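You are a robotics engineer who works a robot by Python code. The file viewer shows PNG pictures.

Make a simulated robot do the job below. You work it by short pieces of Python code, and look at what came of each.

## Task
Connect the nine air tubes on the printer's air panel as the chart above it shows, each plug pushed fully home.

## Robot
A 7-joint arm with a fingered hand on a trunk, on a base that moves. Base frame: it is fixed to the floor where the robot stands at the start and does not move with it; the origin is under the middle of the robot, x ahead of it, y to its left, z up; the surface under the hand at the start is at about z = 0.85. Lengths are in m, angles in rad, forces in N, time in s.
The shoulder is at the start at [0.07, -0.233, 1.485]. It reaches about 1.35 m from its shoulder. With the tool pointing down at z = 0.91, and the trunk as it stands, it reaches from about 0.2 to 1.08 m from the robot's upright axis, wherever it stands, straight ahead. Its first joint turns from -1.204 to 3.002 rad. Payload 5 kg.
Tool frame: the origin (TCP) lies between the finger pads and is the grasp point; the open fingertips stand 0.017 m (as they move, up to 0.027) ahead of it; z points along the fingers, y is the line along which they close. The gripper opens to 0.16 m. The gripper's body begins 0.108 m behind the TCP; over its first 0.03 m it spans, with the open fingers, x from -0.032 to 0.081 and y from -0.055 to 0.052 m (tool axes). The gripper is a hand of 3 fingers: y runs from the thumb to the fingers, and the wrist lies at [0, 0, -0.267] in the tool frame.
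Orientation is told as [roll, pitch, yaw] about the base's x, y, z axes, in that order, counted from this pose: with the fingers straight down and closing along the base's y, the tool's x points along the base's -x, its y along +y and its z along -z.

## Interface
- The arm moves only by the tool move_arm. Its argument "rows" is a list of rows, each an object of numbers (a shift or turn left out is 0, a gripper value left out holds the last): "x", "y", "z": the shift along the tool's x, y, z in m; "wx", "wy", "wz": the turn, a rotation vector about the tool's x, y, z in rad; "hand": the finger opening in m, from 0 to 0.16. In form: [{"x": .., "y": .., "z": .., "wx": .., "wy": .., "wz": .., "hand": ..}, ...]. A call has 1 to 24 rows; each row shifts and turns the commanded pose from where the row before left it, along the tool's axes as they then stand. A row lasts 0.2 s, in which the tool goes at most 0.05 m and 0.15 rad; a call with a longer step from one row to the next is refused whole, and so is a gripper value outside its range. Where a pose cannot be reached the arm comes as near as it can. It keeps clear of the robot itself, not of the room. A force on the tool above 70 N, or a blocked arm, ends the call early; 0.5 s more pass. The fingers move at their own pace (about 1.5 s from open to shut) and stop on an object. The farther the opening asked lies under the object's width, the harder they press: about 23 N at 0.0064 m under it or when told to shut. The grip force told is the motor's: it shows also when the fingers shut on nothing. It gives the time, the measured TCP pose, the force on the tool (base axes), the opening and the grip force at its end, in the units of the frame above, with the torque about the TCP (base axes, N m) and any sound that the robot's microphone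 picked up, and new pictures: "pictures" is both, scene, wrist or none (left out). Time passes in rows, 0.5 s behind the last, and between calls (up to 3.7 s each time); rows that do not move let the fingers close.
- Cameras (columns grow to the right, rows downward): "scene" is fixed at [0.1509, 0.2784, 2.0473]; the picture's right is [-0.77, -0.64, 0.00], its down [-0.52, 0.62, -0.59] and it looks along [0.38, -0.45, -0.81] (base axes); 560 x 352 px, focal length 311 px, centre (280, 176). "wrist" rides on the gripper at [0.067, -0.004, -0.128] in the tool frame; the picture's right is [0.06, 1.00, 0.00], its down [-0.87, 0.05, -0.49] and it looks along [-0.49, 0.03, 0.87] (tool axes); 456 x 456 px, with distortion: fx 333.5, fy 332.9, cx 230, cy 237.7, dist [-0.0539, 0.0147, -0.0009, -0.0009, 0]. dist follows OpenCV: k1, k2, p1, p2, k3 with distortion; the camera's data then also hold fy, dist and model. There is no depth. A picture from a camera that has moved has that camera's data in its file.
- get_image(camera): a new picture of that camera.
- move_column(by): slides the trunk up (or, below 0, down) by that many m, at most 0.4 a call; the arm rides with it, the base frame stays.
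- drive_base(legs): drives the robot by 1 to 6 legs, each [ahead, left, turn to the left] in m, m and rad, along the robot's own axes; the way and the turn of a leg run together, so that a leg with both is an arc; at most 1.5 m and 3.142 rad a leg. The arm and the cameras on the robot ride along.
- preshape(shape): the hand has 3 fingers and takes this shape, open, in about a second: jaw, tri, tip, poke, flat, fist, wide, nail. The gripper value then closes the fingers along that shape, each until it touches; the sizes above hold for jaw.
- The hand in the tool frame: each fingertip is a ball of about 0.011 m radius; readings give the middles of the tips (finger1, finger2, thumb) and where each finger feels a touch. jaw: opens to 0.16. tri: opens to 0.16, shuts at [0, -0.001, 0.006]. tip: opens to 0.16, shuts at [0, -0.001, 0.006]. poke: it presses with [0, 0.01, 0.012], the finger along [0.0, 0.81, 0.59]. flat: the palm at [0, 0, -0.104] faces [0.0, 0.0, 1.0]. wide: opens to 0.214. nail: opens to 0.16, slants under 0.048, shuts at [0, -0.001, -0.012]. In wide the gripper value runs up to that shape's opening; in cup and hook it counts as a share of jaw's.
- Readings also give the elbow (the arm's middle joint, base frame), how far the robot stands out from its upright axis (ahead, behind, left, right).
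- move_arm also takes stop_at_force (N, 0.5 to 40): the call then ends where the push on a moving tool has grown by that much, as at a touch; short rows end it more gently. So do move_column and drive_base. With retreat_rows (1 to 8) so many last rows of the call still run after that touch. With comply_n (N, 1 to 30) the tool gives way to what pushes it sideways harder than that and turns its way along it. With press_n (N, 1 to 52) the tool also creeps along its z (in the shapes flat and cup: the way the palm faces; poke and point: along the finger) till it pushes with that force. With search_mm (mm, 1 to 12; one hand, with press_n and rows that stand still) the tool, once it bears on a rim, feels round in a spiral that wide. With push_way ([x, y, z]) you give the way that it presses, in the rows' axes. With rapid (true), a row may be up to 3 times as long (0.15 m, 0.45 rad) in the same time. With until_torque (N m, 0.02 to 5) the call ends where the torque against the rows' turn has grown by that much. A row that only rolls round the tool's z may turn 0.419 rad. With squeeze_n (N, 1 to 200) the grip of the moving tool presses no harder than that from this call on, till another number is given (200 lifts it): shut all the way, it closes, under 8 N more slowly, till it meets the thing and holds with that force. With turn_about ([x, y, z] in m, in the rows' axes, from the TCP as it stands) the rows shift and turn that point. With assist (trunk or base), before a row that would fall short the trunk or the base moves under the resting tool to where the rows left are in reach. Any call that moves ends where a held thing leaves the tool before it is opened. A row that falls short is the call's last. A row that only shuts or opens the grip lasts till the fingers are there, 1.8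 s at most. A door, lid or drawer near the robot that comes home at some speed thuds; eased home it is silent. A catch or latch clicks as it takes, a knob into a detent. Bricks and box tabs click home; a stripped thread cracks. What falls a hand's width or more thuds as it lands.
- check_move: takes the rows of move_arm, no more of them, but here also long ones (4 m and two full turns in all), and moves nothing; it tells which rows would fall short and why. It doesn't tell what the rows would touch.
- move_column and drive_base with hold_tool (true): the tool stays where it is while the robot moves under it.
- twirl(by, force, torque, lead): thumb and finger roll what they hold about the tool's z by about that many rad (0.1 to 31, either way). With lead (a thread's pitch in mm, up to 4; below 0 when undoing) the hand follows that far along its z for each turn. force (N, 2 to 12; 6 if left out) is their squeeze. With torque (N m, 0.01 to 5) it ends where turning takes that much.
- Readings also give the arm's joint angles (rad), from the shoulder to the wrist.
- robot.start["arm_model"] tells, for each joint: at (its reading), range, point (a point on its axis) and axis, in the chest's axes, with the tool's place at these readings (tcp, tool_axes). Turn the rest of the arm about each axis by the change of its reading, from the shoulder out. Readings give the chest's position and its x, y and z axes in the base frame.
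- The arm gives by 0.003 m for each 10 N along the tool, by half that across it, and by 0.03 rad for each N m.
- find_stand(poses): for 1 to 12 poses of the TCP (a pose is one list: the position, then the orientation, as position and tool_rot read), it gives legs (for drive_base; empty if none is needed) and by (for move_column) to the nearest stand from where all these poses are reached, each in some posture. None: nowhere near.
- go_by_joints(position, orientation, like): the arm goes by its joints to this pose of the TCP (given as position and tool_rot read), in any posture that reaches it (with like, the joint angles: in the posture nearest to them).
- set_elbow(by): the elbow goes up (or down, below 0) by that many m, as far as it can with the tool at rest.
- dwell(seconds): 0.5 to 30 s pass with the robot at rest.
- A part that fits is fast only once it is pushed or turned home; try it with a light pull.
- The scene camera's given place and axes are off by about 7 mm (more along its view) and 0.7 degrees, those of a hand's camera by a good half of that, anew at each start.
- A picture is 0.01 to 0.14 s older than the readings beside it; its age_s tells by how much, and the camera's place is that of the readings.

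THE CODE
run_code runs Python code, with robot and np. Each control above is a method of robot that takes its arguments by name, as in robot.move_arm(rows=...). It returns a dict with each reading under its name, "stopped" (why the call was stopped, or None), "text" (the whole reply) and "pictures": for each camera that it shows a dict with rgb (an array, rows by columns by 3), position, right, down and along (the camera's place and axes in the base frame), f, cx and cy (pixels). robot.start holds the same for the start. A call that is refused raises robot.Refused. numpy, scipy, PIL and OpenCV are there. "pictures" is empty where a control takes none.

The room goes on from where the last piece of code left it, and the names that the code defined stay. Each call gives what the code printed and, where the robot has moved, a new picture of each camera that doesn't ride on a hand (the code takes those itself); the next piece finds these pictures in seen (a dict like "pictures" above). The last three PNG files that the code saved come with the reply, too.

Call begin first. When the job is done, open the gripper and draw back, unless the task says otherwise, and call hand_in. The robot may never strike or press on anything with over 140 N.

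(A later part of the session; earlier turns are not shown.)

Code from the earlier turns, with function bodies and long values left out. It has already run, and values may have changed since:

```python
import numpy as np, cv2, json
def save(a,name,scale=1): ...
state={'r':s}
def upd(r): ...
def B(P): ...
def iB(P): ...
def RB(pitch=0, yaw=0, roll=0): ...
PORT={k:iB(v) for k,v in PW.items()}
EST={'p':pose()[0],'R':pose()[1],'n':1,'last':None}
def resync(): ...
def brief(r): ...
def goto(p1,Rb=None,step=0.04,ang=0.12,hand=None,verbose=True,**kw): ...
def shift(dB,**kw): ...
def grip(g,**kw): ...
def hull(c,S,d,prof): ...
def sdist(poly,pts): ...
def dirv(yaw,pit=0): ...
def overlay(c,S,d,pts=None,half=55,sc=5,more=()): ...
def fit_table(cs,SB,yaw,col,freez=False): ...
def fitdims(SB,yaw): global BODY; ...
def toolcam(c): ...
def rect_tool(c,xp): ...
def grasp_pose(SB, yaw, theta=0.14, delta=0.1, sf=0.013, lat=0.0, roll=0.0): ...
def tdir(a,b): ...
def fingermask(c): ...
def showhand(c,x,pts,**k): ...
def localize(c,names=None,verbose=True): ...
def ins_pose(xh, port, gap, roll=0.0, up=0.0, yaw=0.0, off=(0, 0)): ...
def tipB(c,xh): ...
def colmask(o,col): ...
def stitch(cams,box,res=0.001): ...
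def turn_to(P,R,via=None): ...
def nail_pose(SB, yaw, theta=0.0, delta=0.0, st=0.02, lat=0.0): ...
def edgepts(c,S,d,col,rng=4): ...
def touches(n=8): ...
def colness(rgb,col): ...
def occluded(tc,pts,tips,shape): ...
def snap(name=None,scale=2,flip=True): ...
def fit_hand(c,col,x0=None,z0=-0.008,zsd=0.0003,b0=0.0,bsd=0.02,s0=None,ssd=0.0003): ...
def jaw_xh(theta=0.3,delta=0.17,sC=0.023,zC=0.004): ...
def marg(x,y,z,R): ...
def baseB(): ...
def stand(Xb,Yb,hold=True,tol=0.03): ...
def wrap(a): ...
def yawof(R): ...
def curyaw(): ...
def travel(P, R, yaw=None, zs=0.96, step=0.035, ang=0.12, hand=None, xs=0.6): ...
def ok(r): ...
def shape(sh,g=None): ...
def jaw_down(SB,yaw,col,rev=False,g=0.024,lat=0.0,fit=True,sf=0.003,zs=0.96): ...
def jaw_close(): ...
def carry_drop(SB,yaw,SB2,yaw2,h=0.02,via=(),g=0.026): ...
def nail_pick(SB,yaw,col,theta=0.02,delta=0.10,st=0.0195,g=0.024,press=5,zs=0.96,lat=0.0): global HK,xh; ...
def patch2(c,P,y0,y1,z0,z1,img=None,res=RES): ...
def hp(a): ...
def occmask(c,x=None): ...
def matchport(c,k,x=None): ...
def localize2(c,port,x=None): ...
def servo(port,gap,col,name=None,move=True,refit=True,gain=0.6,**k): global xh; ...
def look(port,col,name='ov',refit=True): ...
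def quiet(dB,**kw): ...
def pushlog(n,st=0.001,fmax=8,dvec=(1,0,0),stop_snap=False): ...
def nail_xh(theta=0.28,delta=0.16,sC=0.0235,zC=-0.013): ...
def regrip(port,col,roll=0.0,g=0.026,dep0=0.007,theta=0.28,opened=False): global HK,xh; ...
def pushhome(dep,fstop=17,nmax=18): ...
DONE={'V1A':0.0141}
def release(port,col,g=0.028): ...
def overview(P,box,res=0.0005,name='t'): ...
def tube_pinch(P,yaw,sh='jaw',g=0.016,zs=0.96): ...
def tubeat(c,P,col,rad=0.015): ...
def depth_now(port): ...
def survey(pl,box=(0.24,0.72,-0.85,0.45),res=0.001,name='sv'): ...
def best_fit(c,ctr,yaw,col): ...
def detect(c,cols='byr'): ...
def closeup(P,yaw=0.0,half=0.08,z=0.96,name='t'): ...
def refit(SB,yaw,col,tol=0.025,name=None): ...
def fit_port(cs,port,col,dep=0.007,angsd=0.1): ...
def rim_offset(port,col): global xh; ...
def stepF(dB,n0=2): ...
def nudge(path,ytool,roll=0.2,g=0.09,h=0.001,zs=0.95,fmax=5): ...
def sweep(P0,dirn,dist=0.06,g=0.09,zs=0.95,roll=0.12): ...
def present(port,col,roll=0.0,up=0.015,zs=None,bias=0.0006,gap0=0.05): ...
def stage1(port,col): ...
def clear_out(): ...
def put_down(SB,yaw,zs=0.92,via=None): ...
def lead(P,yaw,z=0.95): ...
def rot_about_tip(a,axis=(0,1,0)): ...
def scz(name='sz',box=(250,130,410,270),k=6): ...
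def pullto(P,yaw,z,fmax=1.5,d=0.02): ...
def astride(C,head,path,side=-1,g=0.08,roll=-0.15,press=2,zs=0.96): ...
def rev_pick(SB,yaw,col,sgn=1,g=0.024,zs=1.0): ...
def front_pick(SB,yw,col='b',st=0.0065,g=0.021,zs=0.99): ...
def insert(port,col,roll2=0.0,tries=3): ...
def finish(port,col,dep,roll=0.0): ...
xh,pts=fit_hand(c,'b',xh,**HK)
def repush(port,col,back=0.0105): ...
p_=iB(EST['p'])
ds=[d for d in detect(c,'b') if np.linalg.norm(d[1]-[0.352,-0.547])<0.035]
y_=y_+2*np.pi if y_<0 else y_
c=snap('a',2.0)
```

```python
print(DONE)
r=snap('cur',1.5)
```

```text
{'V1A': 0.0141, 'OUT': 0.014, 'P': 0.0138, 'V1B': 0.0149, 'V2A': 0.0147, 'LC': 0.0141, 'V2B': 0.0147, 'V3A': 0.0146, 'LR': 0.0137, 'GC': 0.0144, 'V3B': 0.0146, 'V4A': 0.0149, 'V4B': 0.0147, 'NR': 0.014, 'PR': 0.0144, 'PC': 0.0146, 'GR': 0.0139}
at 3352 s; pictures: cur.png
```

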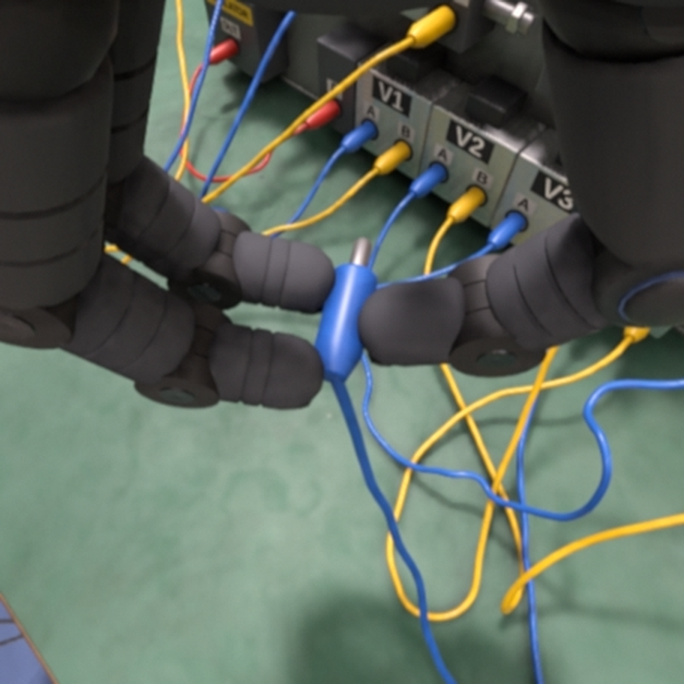

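```python
lead((0.52,-0.235),0.15,z=1.05)
stand(-0.08,0.26)
k=present('NC','b',roll=0.0,zs=1.03,up=0.0)
print(xh)
```

```text
lead [ 0.521 -0.235  1.05 ] [ 0.9 -0.1 -0.7] 0.0071 4.8 True
base [-0.082  0.263] tool [ 0.521 -0.233  1.05 ] None [] [1.55, 1.267, -1.798, 2.009, -1.349, -0.12, 0.592]
at standoff F [ 0.3 -0.2  0.3] [1.531, 1.145, -1.845, 1.82, -1.253, -0.11, 0.548]
n 1 0.95 xh [-0.0193 -0.0025 -0.007  -0.1446  0.0229] tip-port mm [-50.5  -0.4   0.3] dir [ 1.    -0.024 -0.001] gap 0.0071
n 1 0.91 xh [-0.0193 -0.0023 -0.0063 -0.1255  0.0254] tip-port mm [-17.   -0.2   0.2] dir [ 1.     0.013 -0.004] gap 0.0063
n 1 0.89 xh [-0.0193 -0.0023 -0.0063 -0.1297  0.0249] tip-port mm [-5.7  0.3 -0.2] dir [1.    0.001 0.001] gap 0.0063
n 1 0.87 xh [-0.0193 -0.0023 -0.0063 -0.131   0.0249] tip-port mm [-3.6 -0.1 -0.4] dir [ 1.    -0.002  0.001] gap 0.0063
[-0.01929145 -0.0023347  -0.0062736  -0.13096021  0.02488367]
at 3363 s; pictures: scene, i1.png
```

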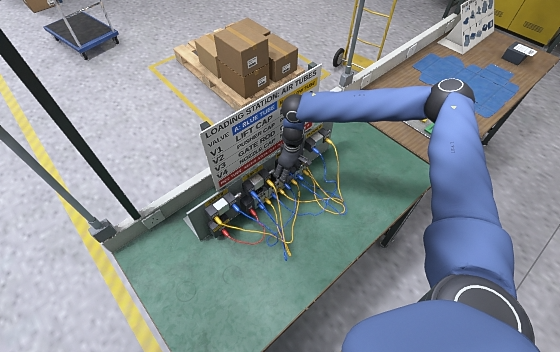

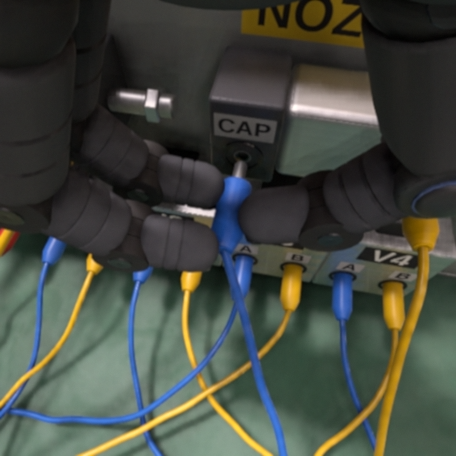

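```python
res=insert('NC','b',0.0); print(res, DONE.get('NC'))
```

```text
stage1 -0.1:0.1 0.1:-0.4 1.0:0.1 2.1:-0.1 2.3:1.0 5.2:2.9 4.6:3.0 4.7:4.1 7.5:3.0 7.9:3.4 | F [-3.4 -0.3  0. ] T [ 0.02  0.02 -0.01] 0.0058 None
in by [ 0.0076 -0.0133  0.0049  0.0001  0.    ] 0.94
more [4.2, 5.3] depth [ 0.0081 -0.0006  0.005   0.      0.    ] F [-5.3  0.7 -0. ]
sits 1 0.95 [ 0.0083 -0.0176  0.0203  0.0003 -0.    ]
regrip B [ 0.6585 -0.2277  1.0038] F [-0.   1.  -0.1] T [-0.01 -0.06 -0.01] gap 0.0034 grip 15.9 stop None {'mean force': [-0.55, 0.13, 0.26], 'touch': [[0.0104, 0.0025, -0.0141], [-0.0143, 0.0016, -0.0111], [-0.0021, -0.0096, -0.0139]]}
push 3.1 6.1 7.4 9.7 11.1 12.9 14.5 15.1 11.2*snap 12.5 14.9 17.6 | moved 6.4 mm [-17.6   0.1   0.1] [ 0.02 -0.18  0.04] [[0.0108, 0.0031, -0.014], [-0.0168, 0.0033, -0.0084], [-0.0021, -0.0089, -0.0138]]
NC depth 1 [ 0.0144 -0.0236 -0.0027  0.0003  0.    ]
True 0.0144
at 3398 s; pictures: scene, ov.png, ov2.png
```

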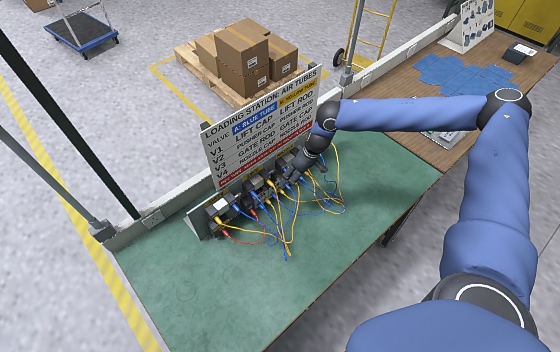

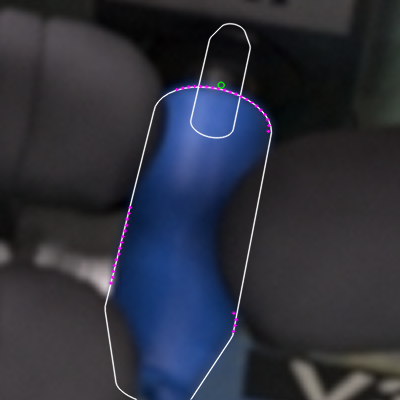

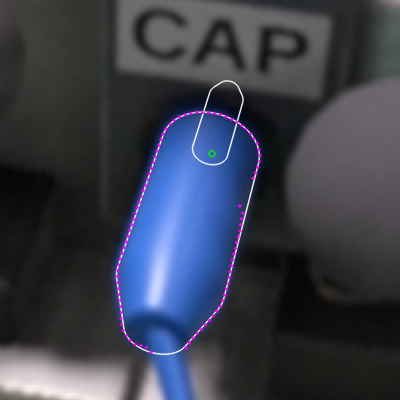

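```python
clear_out()
print(np.round(iB(EST['p']),3))
```

```text
[ 0.45  -0.229  1.08 ]
at 3400 s; pictures: scene
```

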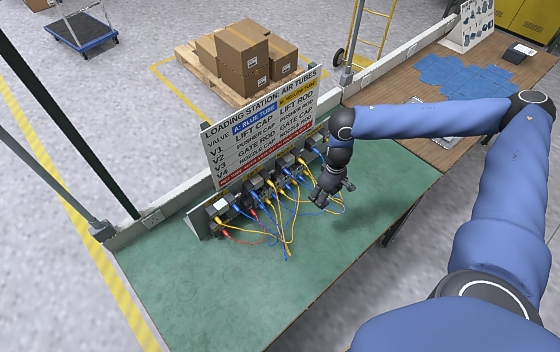

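```python
ok(goto(B([0.46,-0.23,1.10]),RB(0),verbose=False))
shape('jaw',0.16)
cams=[]
for i,Y in enumerate((-0.40,-0.18,0.06)):
    ok(goto(B([0.50,Y,1.10]),RB(0.25),verbose=False))
    cams.append(snap('o%d'%i,2))
print(state['r']['joint angles'])
```

```text
[1.735, 0.796, -1.979, 2.379, -1.286, -0.382, 1.552]
at 3408 s; pictures: scene, o0.png, o1.png, o2.png
```

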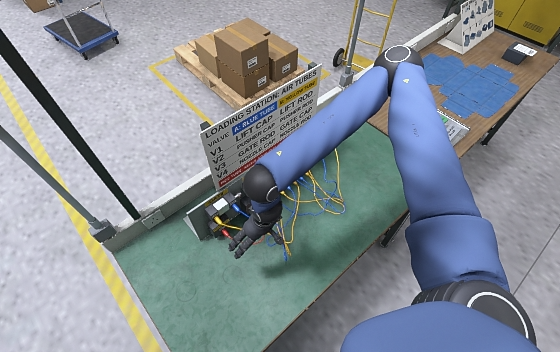

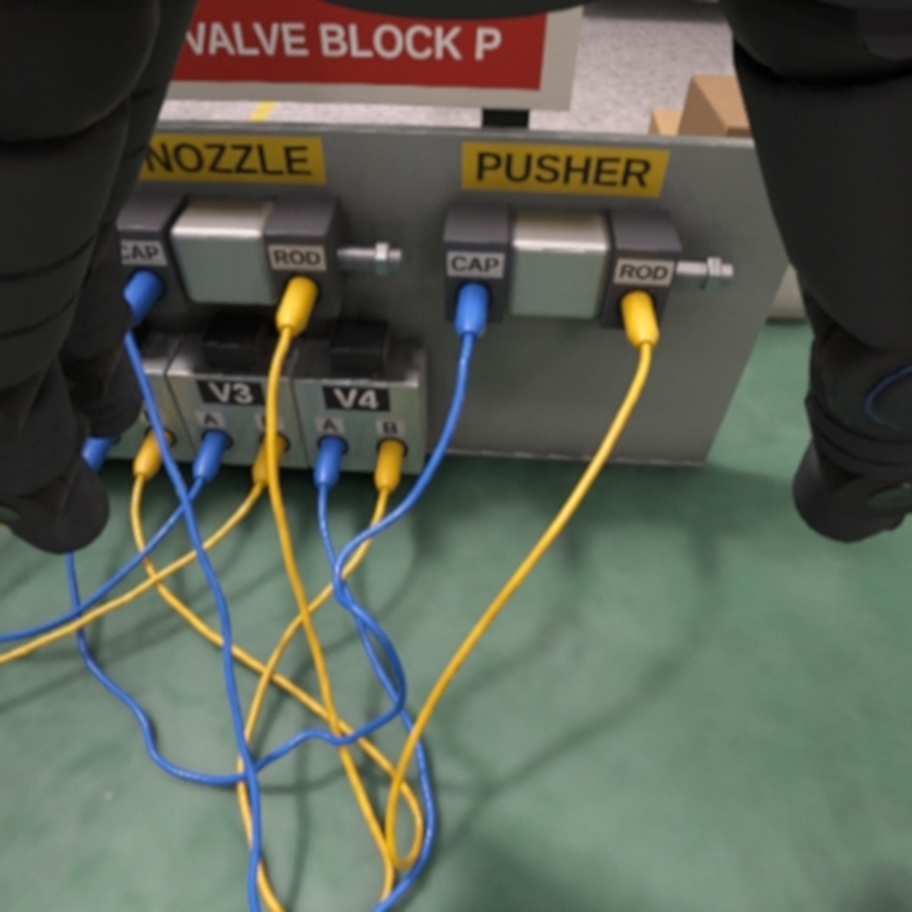

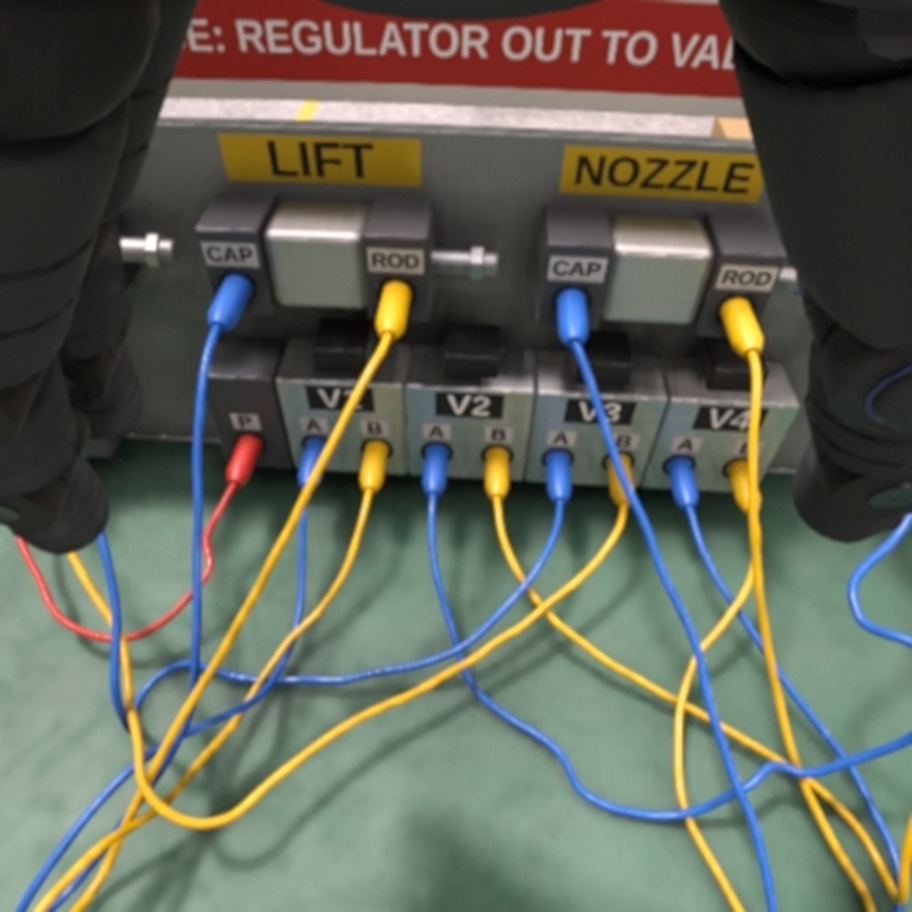

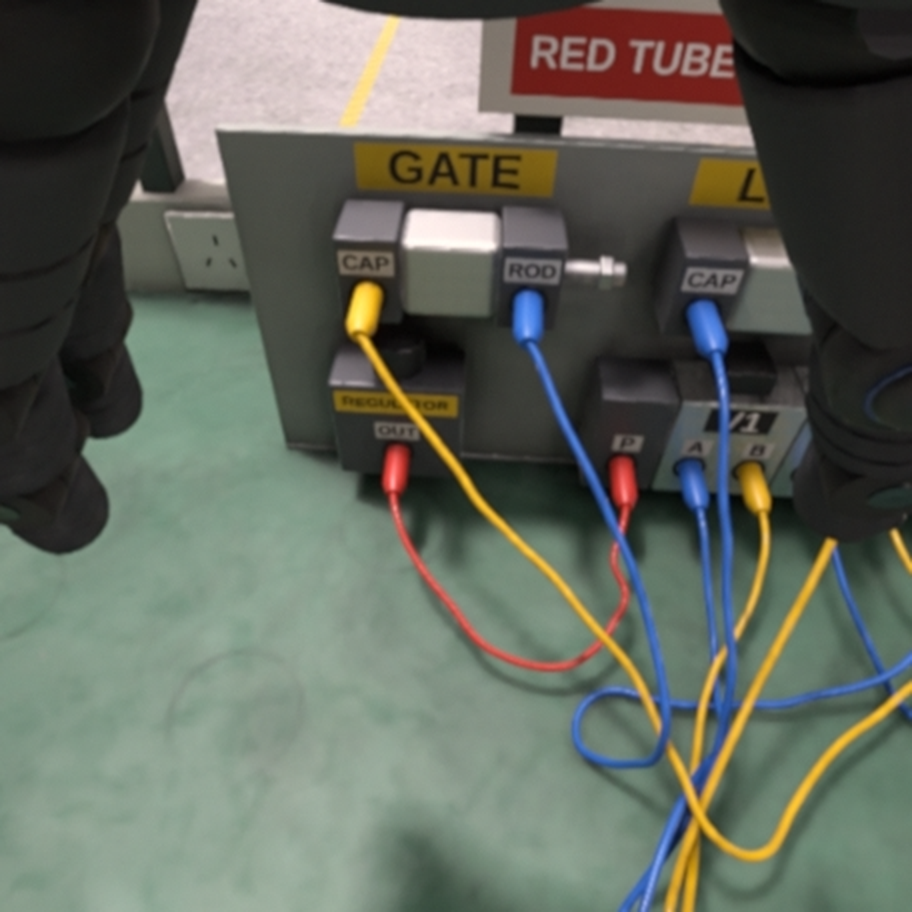

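```python
ok(goto(B([0.44,-0.06,1.12]),RB(0.0),verbose=False))
ok(goto(B([0.44,-0.04,1.10]),RB(-0.25),verbose=False)); snap('t0',2)
ok(goto(B([0.44,-0.32,1.10]),RB(-0.25),verbose=False)); snap('t1',2)
ok(goto(B([0.46,-0.20,1.28]),RB(0.7),verbose=False)); snap('t2',2)
print(state['r']['joint angles'])
```

```text
B [ 0.4617 -0.2164  1.2557] F [0.5 0.2 0.5] T [ 0.01 -0.03  0.01] gap 0.1599 grip 0.0 stop None {'out of reach, approached as far as the arm can': 'row 8 (row 8: joint 4 at its end (1 is at the shoulder); short by 0.029 m and 0.122 rad)'}
Traceback (most recent call last):
  File "code239", line 4, in <module>
    ok(goto(B([0.46,-0.20,1.28]),RB(0.7),verbose=False)); snap('t2',2)
    ~~^^^^^^^^^^^^^^^^^^^^^^^^^^^^^^^^^^^^^^^^^^^^^^^^^^
  File "code54", line 3, in ok
    if r['stopped'] or short(r): raise RuntimeError('stop: %s %s'%(r['stopped'],short(r)))
                                 ^^^^^^^^^^^^^^^^^^^^^^^^^^^^^^^^^^^^^^^^^^^^^^^^^^^^^^^^^
RuntimeError: stop: None ['out of reach, approached as far as the arm can: row 8 (row 8: joint 4 at its end (1 is at the shoulder); short by 0.029 m and 0.122 rad)']
at 3415 s; pictures: scene, t0.png, t1.png
```

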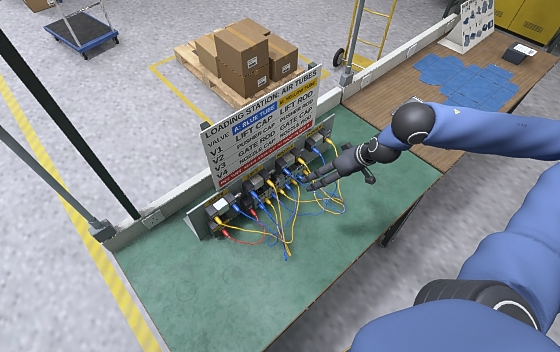

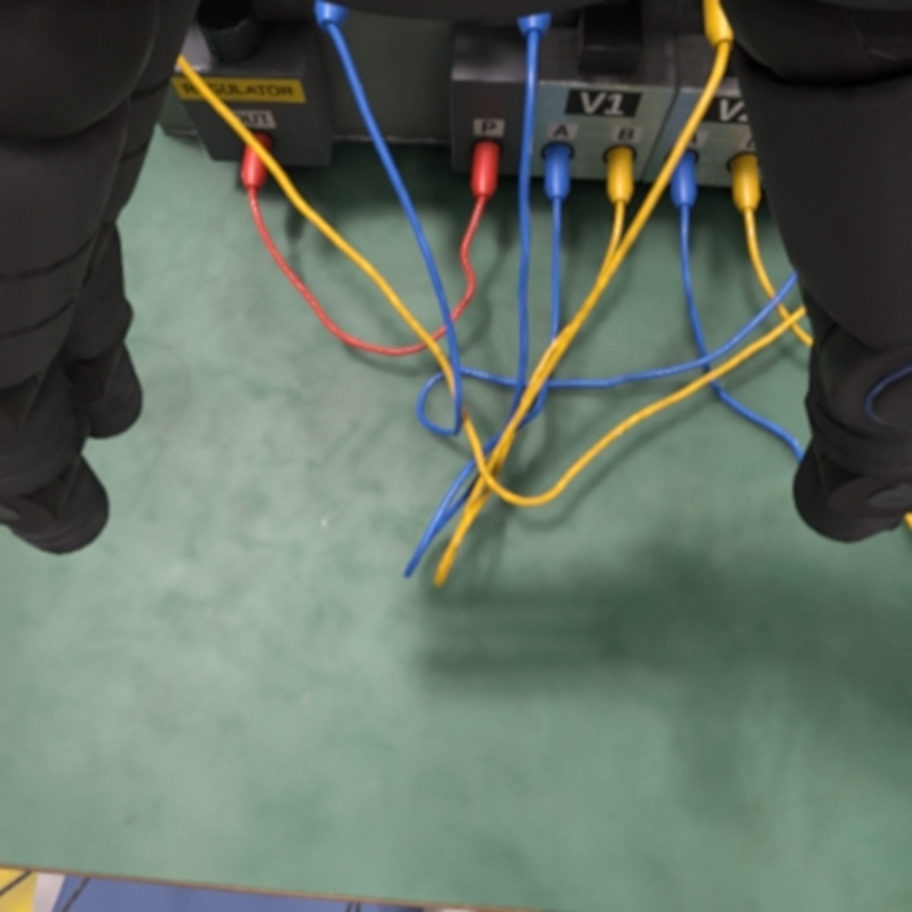

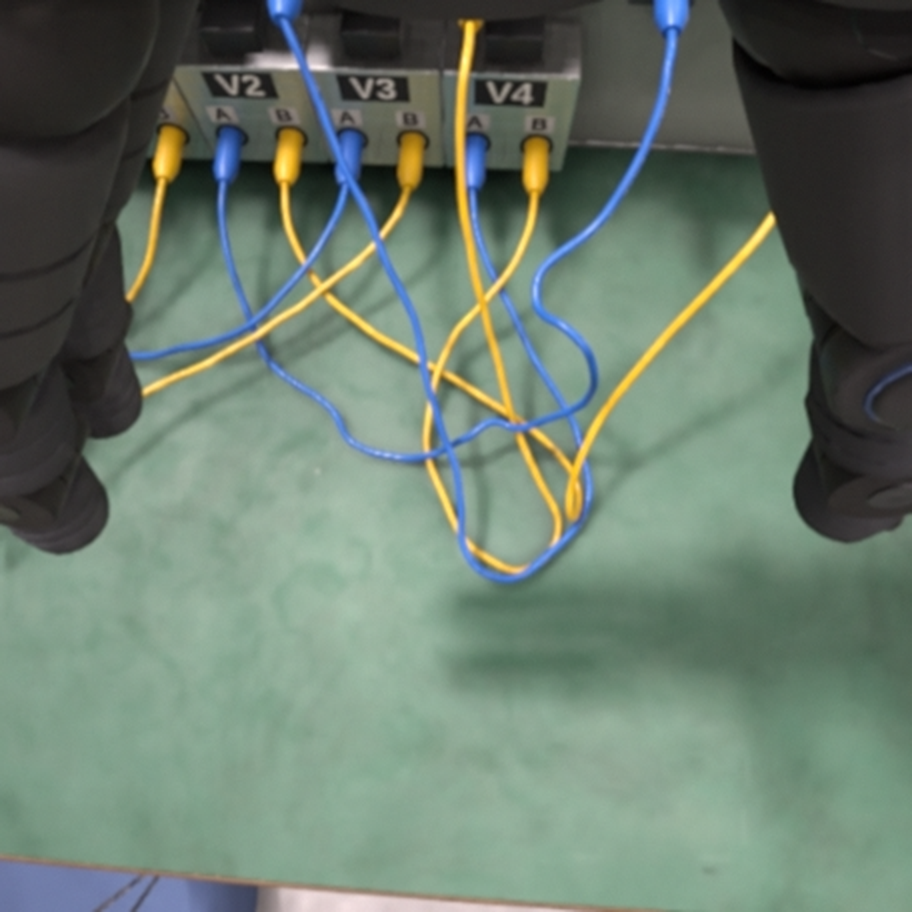

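```python
resync()
snap('t2',2)
scz('sz',box=(180,50,370,280),k=5)
```

```text
at 3415 s; pictures: t2.png, sz.png
```

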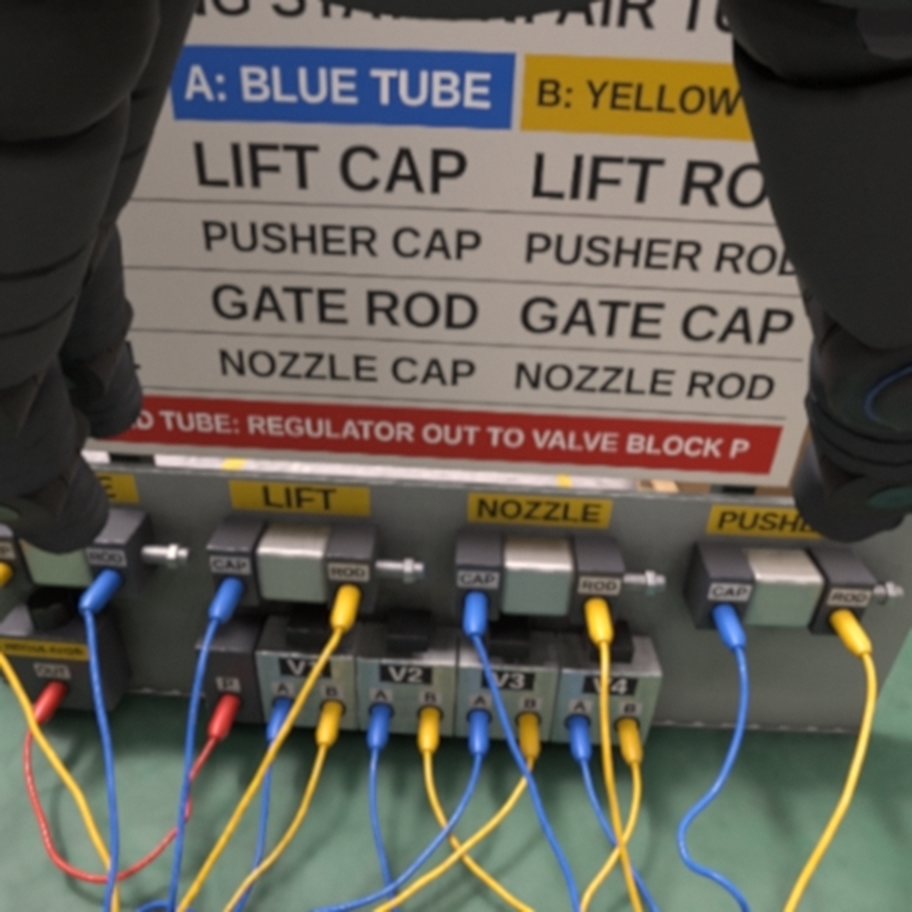

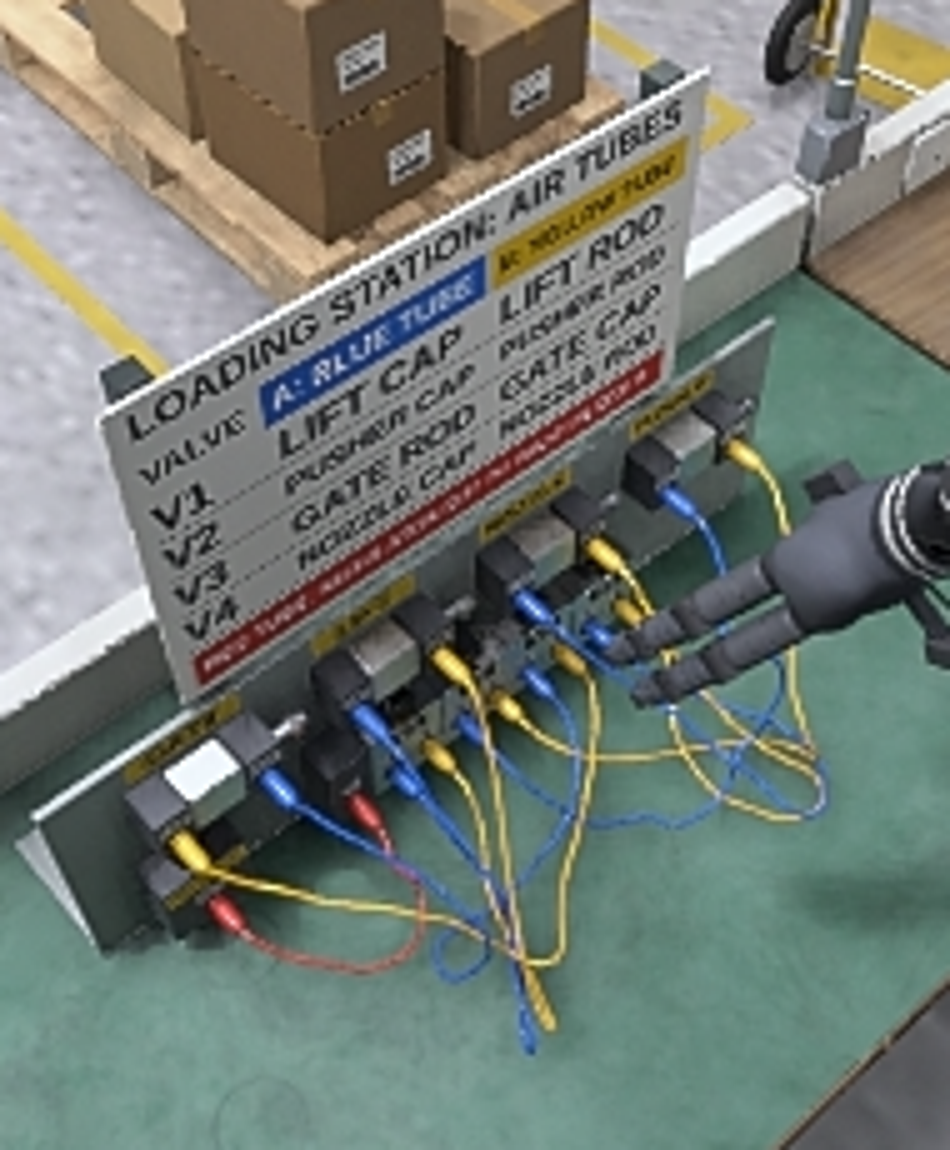

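```python
COL={k:('r' if k in('OUT','P') else 'b' if (k.endswith('A') and k[0]=='V') or k in('LC','PC','NC','GR') else 'y') for k in PORT}
ok(goto(B([0.50,-0.22,1.12]),RB(0.2),verbose=False))
cs=[]
for Y in (0.08,0.0,-0.09,-0.18,-0.27,-0.35,-0.44):
    ok(goto(B([0.57,Y,1.09]),RB(0.1),verbose=False)); cs.append((Y,snap()))
ok(goto(B([0.46,-0.40,1.12]),RB(0.0),verbose=False))
tiles=[]
for k in PORT:
    near=sorted(cs,key=lambda t:abs(t[0]-PORT[k][1]))[:2]
    try:
        cc=[localize2(c,k) for Y,c in near]
        xx,S,d,ov=fit_port(cc,k,COL[k],dep=0.013,angsd=0.03)
        print(k,COL[k],round(xx[0]*1000,1),'was',DONE[k]*1000,[c['nloc'] for c in cc])
        tiles.append(cv2.resize(np.ascontiguousarray(ov[0]),(240,240)))
    except Exception as e:
        print(k,'ERR',e); tiles.append(np.zeros((240,240,3),np.uint8))
save(np.vstack([np.hstack(tiles[i*6:i*6+6]) for i in range(3)]),'all.png')
```

```text
OUT r 12.8 was 14.0 [0, 1]
P r 12.9 was 13.799999999999999 [1, 0]
GC y 13.6 was 14.4 [1, 1]
GR b 13.6 was 13.899999999999999 [1, 1]
LC b 13.8 was 14.1 [1, 1]
LR y 13.4 was 13.700000000000001 [1, 1]
NC b 14.0 was 14.4 [1, 1]
NR y 13.9 was 14.0 [1, 1]
PC b 14.2 was 14.6 [1, 1]
PR y 14.2 was 14.4 [1, 0]
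V1A b 13.9 was 14.1 [1, 0]
V1B y 13.8 was 14.9 [1, 1]
V2A b 14.0 was 14.7 [1, 0]
V2B y 13.9 was 14.7 [1, 1]
V3A b 13.4 was 14.6 [0, 1]
V3B y 13.8 was 14.6 [1, 0]
V4A b 13.4 was 14.9 [1, 0]
V4B y 14.0 was 14.7 [1, 1]
at 3428 s; pictures: scene, all.png
```

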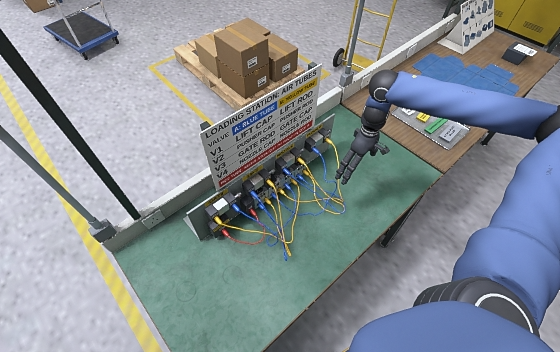

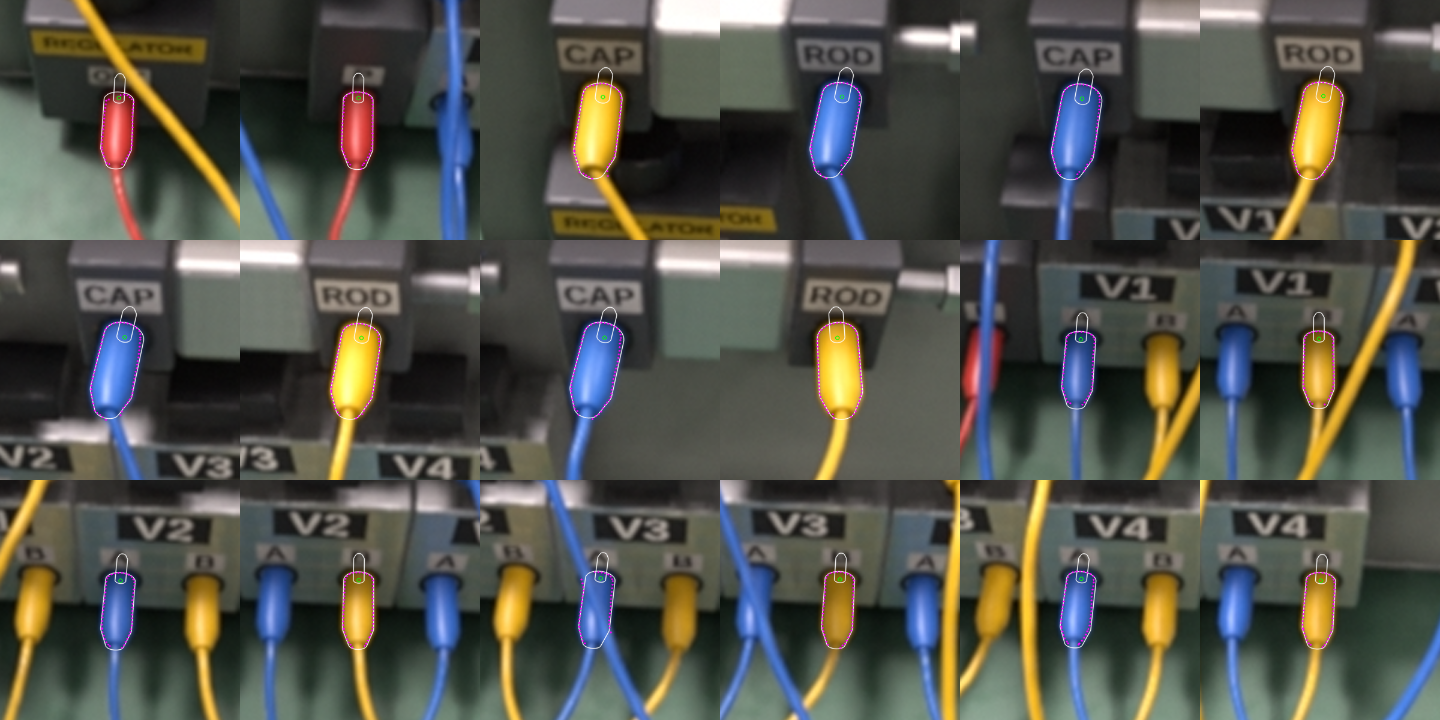

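```python
ok(goto(B([0.36,-0.42,1.15]),RB(0.0),verbose=False))
r=upd(robot.dwell(seconds=2.0)); print(brief(r), r.get('heard'))
scz('sz',box=(170,50,400,290),k=4)
```

```text
B [ 0.446  -0.4013  1.125 ] F [0.4 0.2 1.3] T [-0.01 -0.02  0.02] gap 0.1599 grip 0.0 stop None {'out of reach, approached as far as the arm can': 'row 1 (row 1: joint 5 at its end (1 is at the shoulder); short by 0.022 m and 0.0 rad)'}
Traceback (most recent call last):
  File "code243", line 1, in <module>
    ok(goto(B([0.36,-0.42,1.15]),RB(0.0),verbose=False))
    ~~^^^^^^^^^^^^^^^^^^^^^^^^^^^^^^^^^^^^^^^^^^^^^^^^^^
  File "code54", line 3, in ok
    if r['stopped'] or short(r): raise RuntimeError('stop: %s %s'%(r['stopped'],short(r)))
                                 ^^^^^^^^^^^^^^^^^^^^^^^^^^^^^^^^^^^^^^^^^^^^^^^^^^^^^^^^^
RuntimeError: stop: None ['out of reach, approached as far as the arm can: row 1 (row 1: joint 5 at its end (1 is at the shoulder); short by 0.022 m and 0.0 rad)']
at 3429 s; pictures: scene
```

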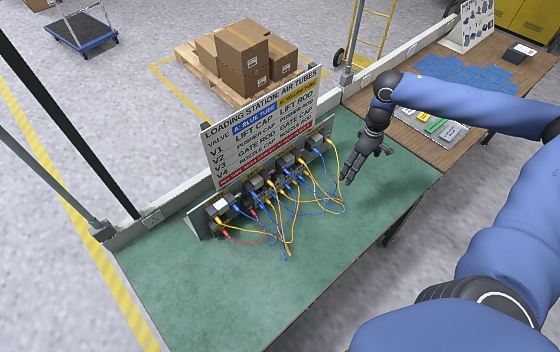

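```python
r=upd(robot.move_column(by=0.12)); resync(); print(brief(r))
r=upd(robot.dwell(seconds=2.0)); print(brief(r), r.get('heard'))
scz('sz',box=(170,50,400,290),k=4)
```

```text
B [ 0.4461 -0.4025  1.1387] F [-0.  -0.4  0.8] T [0.01 0.01 0.01] gap 0.1599 grip 0.0 stop None {'out of reach, approached as far as the arm can': 'row 1'}
B [ 0.4458 -0.4026  1.1389] F [-1.1 -0.4  0.2] T [-0.01 -0.01  0.03] gap 0.1599 grip 0.0 stop None {'mean force': [0.08, 0.04, -0.25]} None
at 3432 s; pictures: scene, sz.png
```

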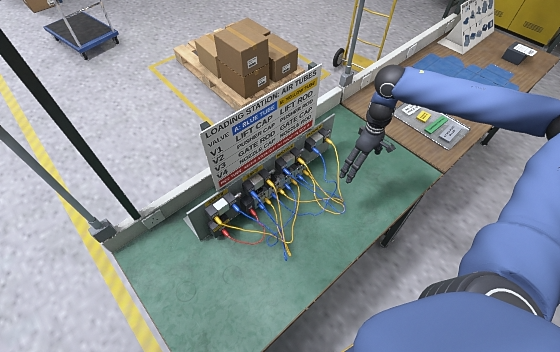

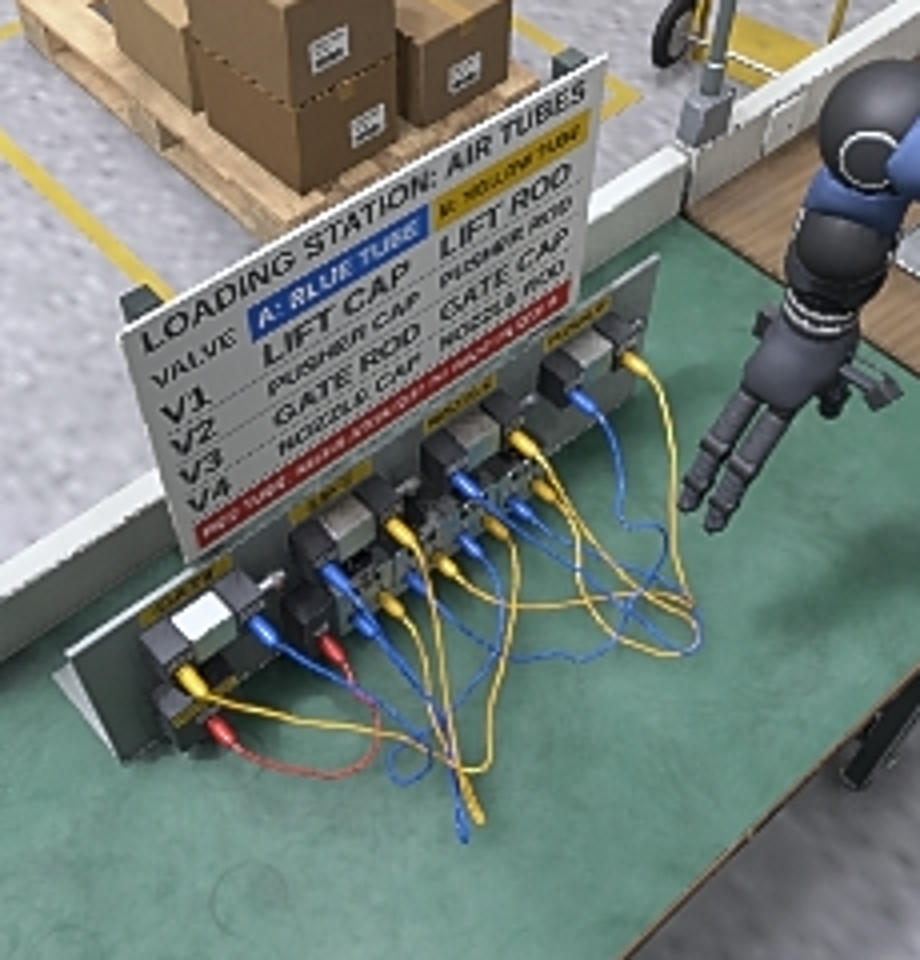

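```python
r=goto(B([0.45,-0.42,1.24]),RB(0.35),verbose=False); resync(); print(brief(r))
r=upd(robot.dwell(seconds=1.0)); print(brief(r), r.get('heard'))
```

```text
B [ 0.4495 -0.4201  1.2397] F [0.1 0.  0.7] T [-0.03 -0.03  0.  ] gap 0.1599 grip 0.1 stop None {}
B [ 0.4491 -0.4196  1.24  ] F [ 0.1  0.2 -0.1] T [-0.04 -0.03 -0.01] gap 0.1599 grip 0.1 stop None {'mean force': [-0.08, -0.49, -0.07]} None
at 3434 s; pictures: scene
```

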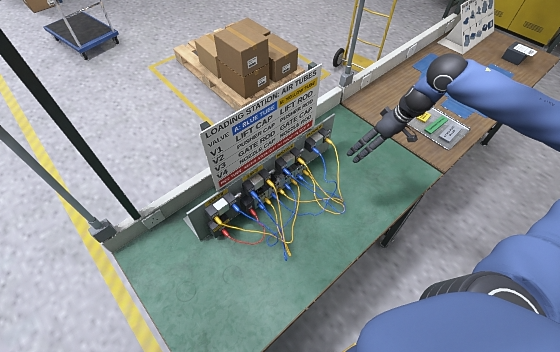

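Request:
hand_in()

```text
Handed in.
```

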